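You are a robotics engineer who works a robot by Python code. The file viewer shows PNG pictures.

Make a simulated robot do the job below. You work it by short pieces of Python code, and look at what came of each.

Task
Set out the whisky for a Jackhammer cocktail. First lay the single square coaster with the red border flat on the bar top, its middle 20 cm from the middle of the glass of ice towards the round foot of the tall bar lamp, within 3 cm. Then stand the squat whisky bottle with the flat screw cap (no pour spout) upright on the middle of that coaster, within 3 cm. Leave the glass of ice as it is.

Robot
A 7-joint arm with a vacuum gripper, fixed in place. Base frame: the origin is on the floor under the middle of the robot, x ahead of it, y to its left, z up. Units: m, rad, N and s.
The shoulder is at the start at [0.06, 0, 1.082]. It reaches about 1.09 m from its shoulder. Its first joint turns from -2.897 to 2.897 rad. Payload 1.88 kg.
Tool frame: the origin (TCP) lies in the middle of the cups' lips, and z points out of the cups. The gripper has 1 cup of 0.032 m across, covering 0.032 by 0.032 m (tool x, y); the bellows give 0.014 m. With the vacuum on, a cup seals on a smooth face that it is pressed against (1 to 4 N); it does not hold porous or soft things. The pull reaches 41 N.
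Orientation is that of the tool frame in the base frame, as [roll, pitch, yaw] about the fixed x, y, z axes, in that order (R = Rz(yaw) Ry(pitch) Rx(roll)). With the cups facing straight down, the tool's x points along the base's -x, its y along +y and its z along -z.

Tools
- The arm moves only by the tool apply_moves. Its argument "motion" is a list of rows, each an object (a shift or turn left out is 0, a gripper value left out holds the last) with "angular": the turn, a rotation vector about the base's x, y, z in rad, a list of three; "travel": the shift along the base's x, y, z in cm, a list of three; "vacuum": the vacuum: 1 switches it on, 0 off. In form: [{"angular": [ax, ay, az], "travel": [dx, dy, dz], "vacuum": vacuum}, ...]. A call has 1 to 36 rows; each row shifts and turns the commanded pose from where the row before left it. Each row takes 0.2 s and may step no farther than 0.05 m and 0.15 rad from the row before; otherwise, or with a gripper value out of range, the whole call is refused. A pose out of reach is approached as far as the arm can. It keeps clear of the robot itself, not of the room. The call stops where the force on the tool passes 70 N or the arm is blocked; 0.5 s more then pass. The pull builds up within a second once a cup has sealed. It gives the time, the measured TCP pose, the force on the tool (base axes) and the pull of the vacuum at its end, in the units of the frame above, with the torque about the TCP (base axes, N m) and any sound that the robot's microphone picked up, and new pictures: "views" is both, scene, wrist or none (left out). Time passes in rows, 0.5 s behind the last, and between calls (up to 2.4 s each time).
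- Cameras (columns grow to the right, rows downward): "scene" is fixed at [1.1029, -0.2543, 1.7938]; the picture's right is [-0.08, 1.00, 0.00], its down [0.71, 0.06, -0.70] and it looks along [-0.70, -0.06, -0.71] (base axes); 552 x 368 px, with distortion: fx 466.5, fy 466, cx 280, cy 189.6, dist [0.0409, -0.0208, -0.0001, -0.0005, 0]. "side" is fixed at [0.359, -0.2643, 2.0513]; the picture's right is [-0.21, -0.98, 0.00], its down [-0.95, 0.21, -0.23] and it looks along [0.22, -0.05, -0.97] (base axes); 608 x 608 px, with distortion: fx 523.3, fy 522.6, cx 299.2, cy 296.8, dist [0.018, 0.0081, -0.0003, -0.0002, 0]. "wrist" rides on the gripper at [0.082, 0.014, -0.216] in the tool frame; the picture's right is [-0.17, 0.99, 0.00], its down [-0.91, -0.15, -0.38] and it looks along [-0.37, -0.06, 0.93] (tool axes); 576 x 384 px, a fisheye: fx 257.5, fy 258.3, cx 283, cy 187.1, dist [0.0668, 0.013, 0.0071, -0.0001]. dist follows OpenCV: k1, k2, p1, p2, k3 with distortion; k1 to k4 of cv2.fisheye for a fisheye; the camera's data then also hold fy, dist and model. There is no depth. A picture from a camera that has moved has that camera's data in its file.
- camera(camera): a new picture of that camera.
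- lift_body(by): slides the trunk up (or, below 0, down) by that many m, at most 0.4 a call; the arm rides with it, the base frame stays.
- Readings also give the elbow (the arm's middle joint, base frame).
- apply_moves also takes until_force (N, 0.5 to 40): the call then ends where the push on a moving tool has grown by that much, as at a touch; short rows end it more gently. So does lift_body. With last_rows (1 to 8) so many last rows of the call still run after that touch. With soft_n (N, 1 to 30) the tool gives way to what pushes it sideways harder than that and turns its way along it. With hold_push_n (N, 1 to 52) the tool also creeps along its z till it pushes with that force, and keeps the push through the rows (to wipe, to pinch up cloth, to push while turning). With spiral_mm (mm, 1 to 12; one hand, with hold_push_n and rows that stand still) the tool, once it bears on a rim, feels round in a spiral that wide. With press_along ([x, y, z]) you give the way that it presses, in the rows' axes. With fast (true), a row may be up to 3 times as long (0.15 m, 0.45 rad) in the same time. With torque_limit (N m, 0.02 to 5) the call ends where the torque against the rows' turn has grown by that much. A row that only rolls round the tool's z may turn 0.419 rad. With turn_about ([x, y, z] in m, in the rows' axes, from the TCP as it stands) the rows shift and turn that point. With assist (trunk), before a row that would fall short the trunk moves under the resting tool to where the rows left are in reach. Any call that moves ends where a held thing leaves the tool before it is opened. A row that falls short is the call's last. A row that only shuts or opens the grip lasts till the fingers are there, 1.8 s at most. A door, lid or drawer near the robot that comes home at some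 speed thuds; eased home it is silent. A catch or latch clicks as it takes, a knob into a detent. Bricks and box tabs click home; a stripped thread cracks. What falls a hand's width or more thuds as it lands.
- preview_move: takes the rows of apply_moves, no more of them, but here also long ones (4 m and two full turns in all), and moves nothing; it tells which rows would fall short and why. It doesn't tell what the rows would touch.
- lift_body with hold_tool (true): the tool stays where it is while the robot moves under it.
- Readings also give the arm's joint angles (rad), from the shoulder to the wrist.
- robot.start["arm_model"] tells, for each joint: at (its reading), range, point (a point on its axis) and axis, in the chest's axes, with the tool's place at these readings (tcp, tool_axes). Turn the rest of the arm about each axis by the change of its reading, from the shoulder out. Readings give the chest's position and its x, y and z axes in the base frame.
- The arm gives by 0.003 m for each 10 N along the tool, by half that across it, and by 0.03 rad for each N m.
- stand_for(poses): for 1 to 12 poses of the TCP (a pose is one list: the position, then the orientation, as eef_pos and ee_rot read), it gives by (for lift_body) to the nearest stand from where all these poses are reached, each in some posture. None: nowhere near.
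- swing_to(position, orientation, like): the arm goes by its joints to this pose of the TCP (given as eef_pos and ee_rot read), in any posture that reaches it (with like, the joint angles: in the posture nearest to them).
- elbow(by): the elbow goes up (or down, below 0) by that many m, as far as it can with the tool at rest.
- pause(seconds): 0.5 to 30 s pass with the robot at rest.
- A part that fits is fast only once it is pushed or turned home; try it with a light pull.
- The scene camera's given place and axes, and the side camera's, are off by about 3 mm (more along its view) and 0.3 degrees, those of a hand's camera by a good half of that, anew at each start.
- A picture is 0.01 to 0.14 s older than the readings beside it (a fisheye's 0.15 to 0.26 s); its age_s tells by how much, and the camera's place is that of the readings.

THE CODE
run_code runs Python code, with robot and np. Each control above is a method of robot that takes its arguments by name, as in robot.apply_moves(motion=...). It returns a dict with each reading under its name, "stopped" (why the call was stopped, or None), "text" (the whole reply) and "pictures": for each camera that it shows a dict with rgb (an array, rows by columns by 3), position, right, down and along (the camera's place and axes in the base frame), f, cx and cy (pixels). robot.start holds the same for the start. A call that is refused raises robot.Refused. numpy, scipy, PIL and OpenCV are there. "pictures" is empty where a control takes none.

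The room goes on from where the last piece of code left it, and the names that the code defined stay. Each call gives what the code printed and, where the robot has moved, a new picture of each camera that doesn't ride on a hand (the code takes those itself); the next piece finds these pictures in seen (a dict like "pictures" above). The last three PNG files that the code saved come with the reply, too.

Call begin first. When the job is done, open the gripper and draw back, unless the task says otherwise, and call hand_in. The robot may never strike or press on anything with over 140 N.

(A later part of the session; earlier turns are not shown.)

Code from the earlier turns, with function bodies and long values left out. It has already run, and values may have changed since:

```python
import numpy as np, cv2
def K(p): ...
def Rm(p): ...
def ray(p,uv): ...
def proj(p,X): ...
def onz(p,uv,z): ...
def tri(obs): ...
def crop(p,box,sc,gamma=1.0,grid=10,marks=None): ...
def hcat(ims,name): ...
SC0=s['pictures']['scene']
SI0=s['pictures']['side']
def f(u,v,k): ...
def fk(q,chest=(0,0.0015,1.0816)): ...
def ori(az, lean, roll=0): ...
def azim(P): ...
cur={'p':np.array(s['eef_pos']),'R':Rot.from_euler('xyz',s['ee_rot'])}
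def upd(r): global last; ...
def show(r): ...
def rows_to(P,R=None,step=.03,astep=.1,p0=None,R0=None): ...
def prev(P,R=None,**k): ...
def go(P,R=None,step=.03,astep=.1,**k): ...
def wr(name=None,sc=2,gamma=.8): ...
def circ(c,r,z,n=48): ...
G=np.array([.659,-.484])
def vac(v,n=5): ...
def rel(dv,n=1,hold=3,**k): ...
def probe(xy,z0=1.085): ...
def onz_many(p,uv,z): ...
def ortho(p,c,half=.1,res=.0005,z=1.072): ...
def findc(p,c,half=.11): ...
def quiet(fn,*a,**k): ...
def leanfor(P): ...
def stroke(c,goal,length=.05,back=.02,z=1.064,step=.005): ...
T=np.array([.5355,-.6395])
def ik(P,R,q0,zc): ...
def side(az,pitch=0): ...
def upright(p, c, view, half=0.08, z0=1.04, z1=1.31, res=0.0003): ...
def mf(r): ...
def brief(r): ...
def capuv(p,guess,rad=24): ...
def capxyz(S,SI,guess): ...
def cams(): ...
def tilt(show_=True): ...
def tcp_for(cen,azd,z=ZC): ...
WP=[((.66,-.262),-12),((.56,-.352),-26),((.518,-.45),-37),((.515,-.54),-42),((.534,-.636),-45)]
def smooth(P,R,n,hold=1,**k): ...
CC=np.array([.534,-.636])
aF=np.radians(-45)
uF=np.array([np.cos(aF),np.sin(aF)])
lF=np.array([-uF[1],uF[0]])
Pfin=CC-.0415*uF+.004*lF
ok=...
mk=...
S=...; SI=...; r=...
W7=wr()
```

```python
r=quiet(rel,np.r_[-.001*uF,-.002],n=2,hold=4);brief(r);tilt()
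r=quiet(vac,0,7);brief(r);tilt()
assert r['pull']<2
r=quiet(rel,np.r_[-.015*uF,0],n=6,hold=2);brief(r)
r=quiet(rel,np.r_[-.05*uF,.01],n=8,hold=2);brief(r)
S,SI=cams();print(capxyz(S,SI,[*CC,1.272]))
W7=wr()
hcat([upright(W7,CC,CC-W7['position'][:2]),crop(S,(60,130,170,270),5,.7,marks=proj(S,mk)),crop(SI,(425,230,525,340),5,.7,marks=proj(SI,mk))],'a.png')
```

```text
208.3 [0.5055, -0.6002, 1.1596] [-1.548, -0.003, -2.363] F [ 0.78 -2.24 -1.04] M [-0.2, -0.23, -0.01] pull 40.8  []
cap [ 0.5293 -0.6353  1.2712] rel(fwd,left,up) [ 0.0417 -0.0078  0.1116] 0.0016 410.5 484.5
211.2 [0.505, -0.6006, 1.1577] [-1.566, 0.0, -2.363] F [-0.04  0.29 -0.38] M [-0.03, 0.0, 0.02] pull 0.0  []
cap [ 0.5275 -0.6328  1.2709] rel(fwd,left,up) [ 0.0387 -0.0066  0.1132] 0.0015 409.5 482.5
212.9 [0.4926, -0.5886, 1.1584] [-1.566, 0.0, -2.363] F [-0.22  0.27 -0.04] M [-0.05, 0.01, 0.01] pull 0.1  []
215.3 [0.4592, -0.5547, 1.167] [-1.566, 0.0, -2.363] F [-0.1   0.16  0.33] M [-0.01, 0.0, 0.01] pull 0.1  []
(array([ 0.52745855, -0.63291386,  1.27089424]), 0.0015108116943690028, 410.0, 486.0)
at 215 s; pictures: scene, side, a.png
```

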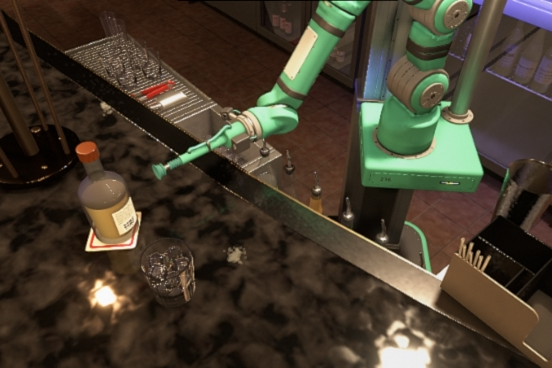

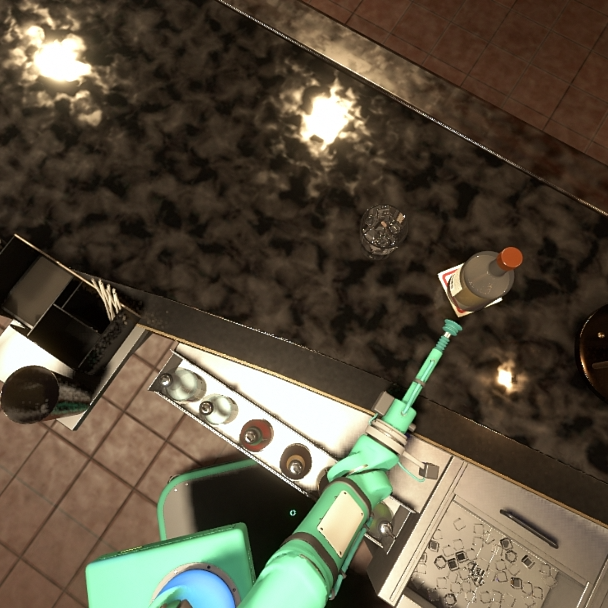

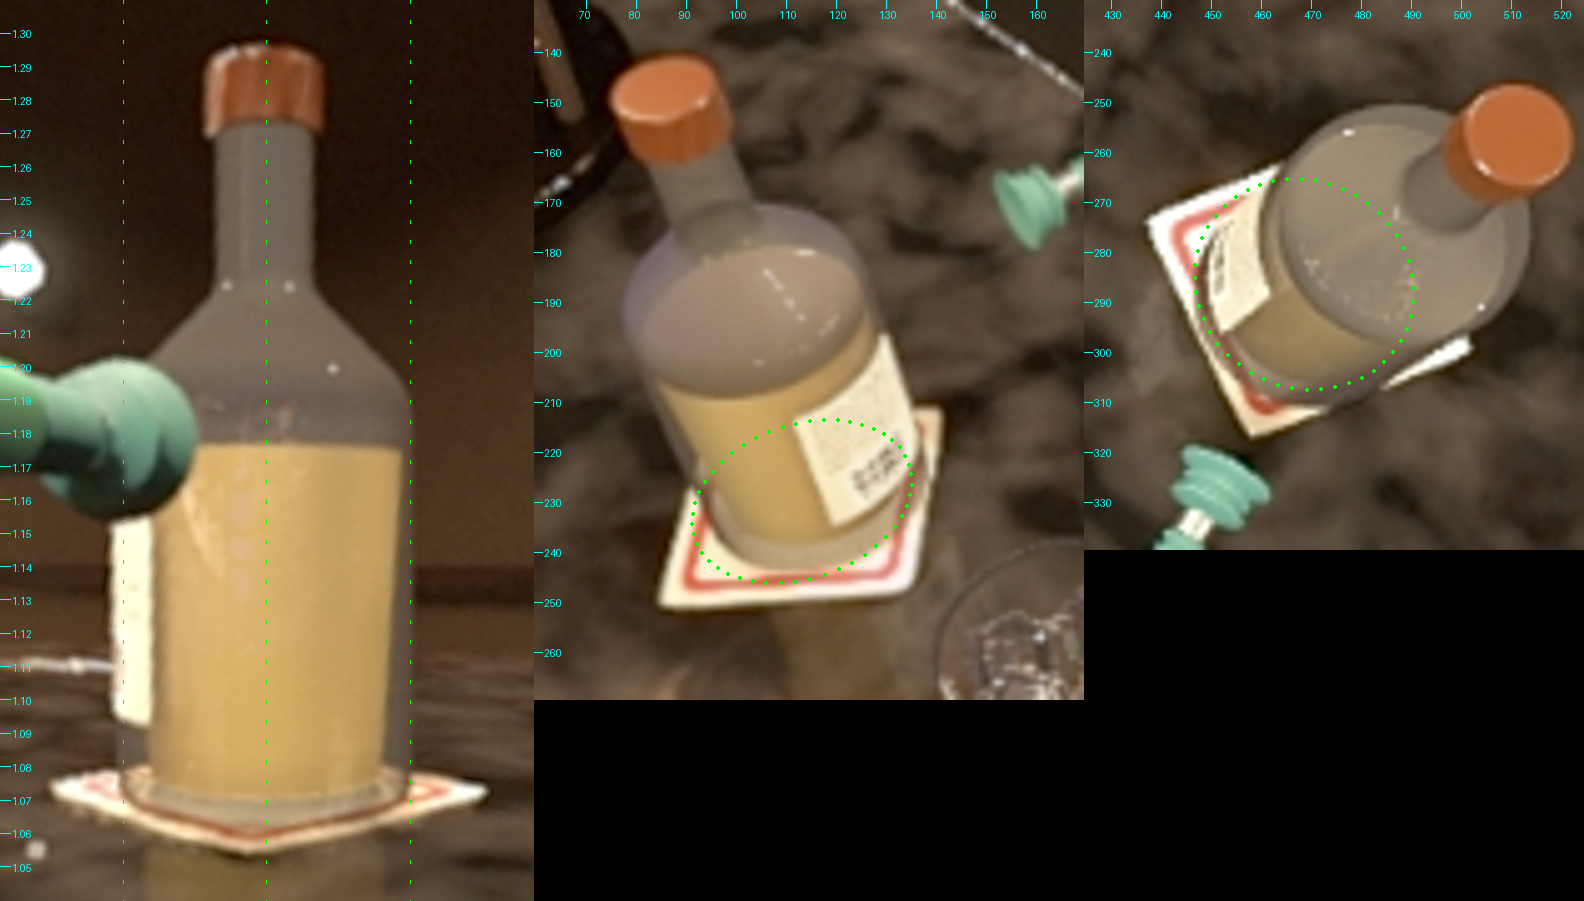

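```python
P=np.array([.50,-.33,1.33]);R=side(np.radians(-32))
prev(P,R)
quiet(rel,[0,0,.06],n=4,hold=0)
go(P,R,step=.025,astep=.06)
robot.pause(seconds=2)
S,SI=cams()
Xc=capxyz(S,SI,[*CC,1.272])[0];cs=findc(SI,CC,.08);print('cap',Xc,'coaster',cs,findc(S,CC,.08))
cc=np.array([.5340,-.6360])
print('coaster-glass',np.linalg.norm(cc-G),'off target',np.linalg.norm(cc-T),'bottle-coaster',np.linalg.norm(Xc[:2]-cc))
hcat([crop(SI0,(340,185,540,340),3,.6,grid=0),crop(SI,(340,185,540,340),3,.6,grid=0,marks=proj(SI,[[*T,1.072]]))],'a.png')
hcat([crop(SC0,(0,110,230,320),3,.6,grid=0),crop(S,(0,110,230,320),3,.6,grid=0)],'b.png')
```

```text
every row is in reach
{'stopped': None, 'clock': 219.7, 'eef_pos': [0.4987, -0.3309, 1.3303], 'ee_rot': [-1.572, 0.0, -2.129], 'force': [-0.2, -0.5, -0.2], 'ft_torque': [0.01, -0.01, -0.05], 'pull': 0.0, 'joint angles': [0.754, -0.583, 0.48, 2.281, -0.147, -0.733, -1.107], 'elbow': [-0.005, 0.0629, 1.5159], 'trunk travel left (down, up)': [-0.589, 0.001]}
cap [ 0.52749541 -0.63284316  1.27091318] coaster (array([ 0.5299649 , -0.61740558]), 94.8, 55.7, 9.1) (array([ 0.49984055, -0.63415594]), 92.9, 77.6, 39.6)
coaster-glass 0.19679684956827945 off target 0.0038078865529318847 bottle-coaster 0.007230167668551832
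at 222 s; pictures: scene, side, a.png, b.png
```

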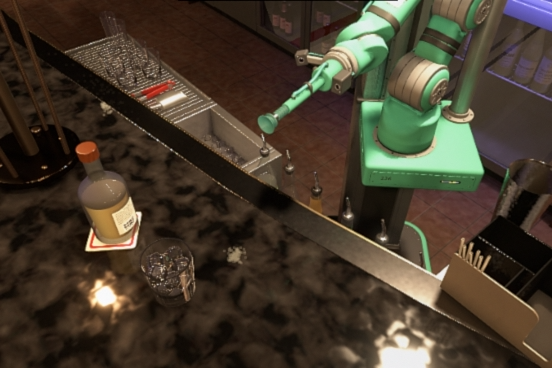

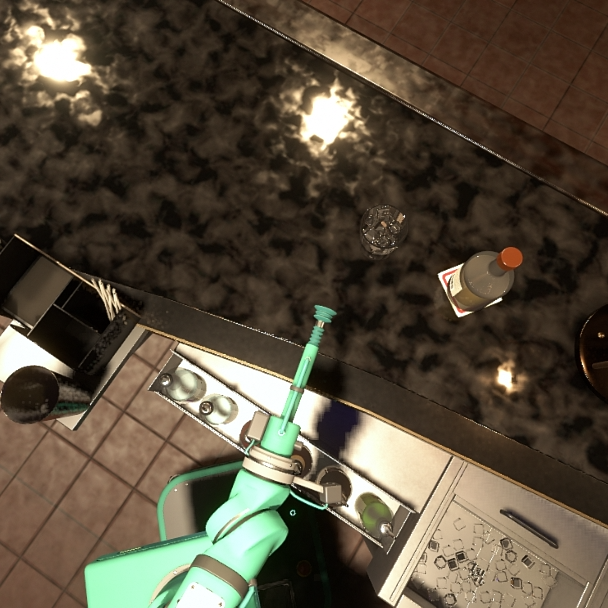

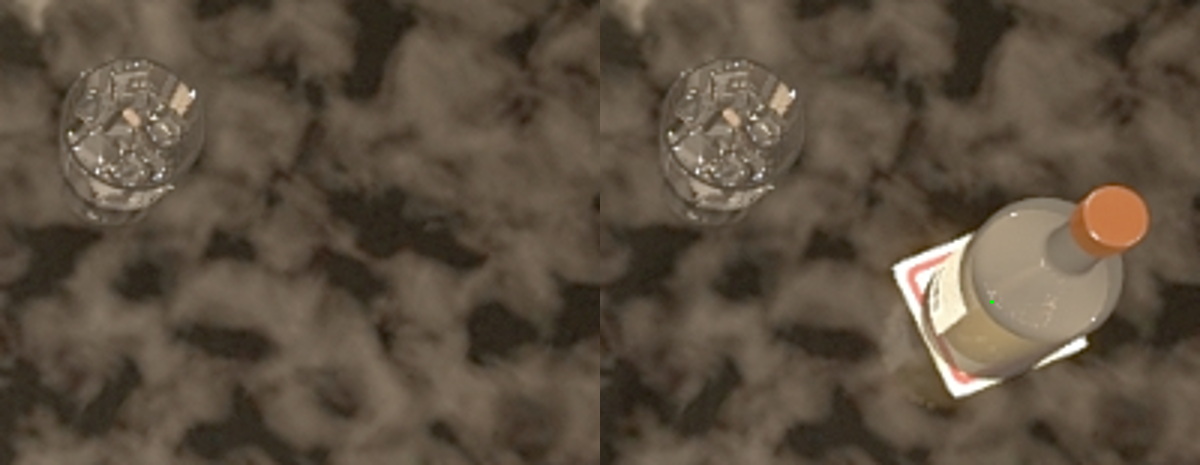

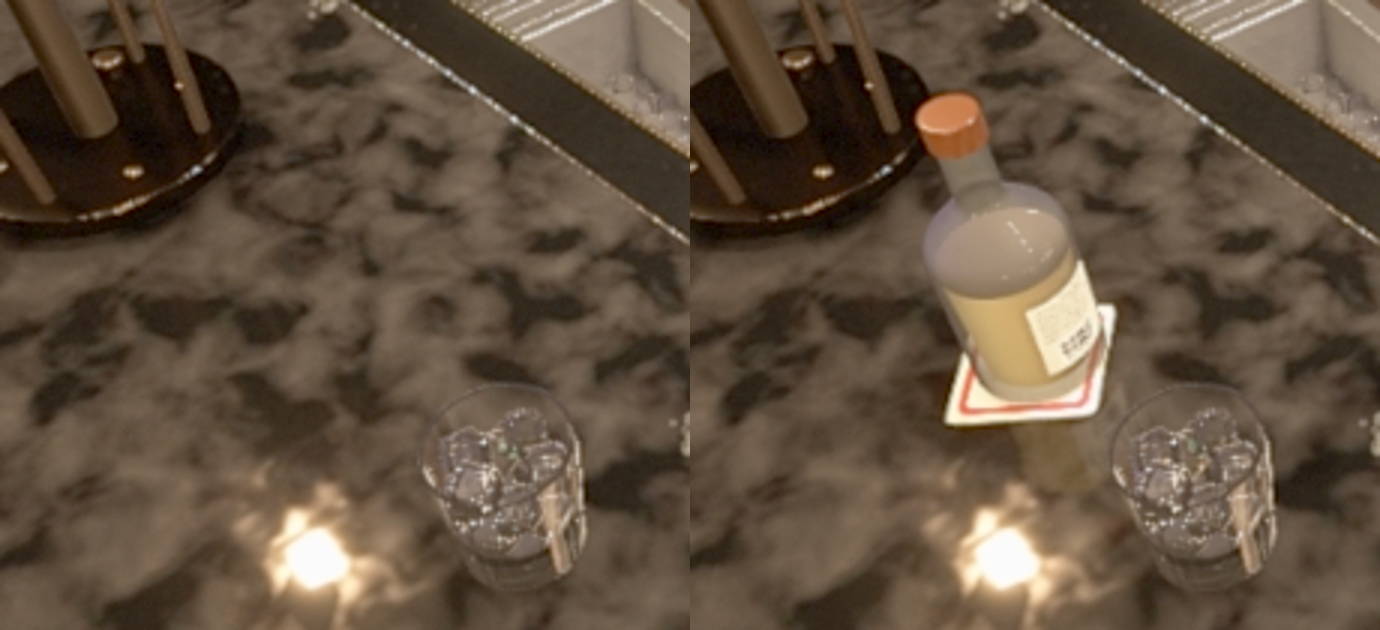

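Request:
hand_in()

```text
Handed in.
```

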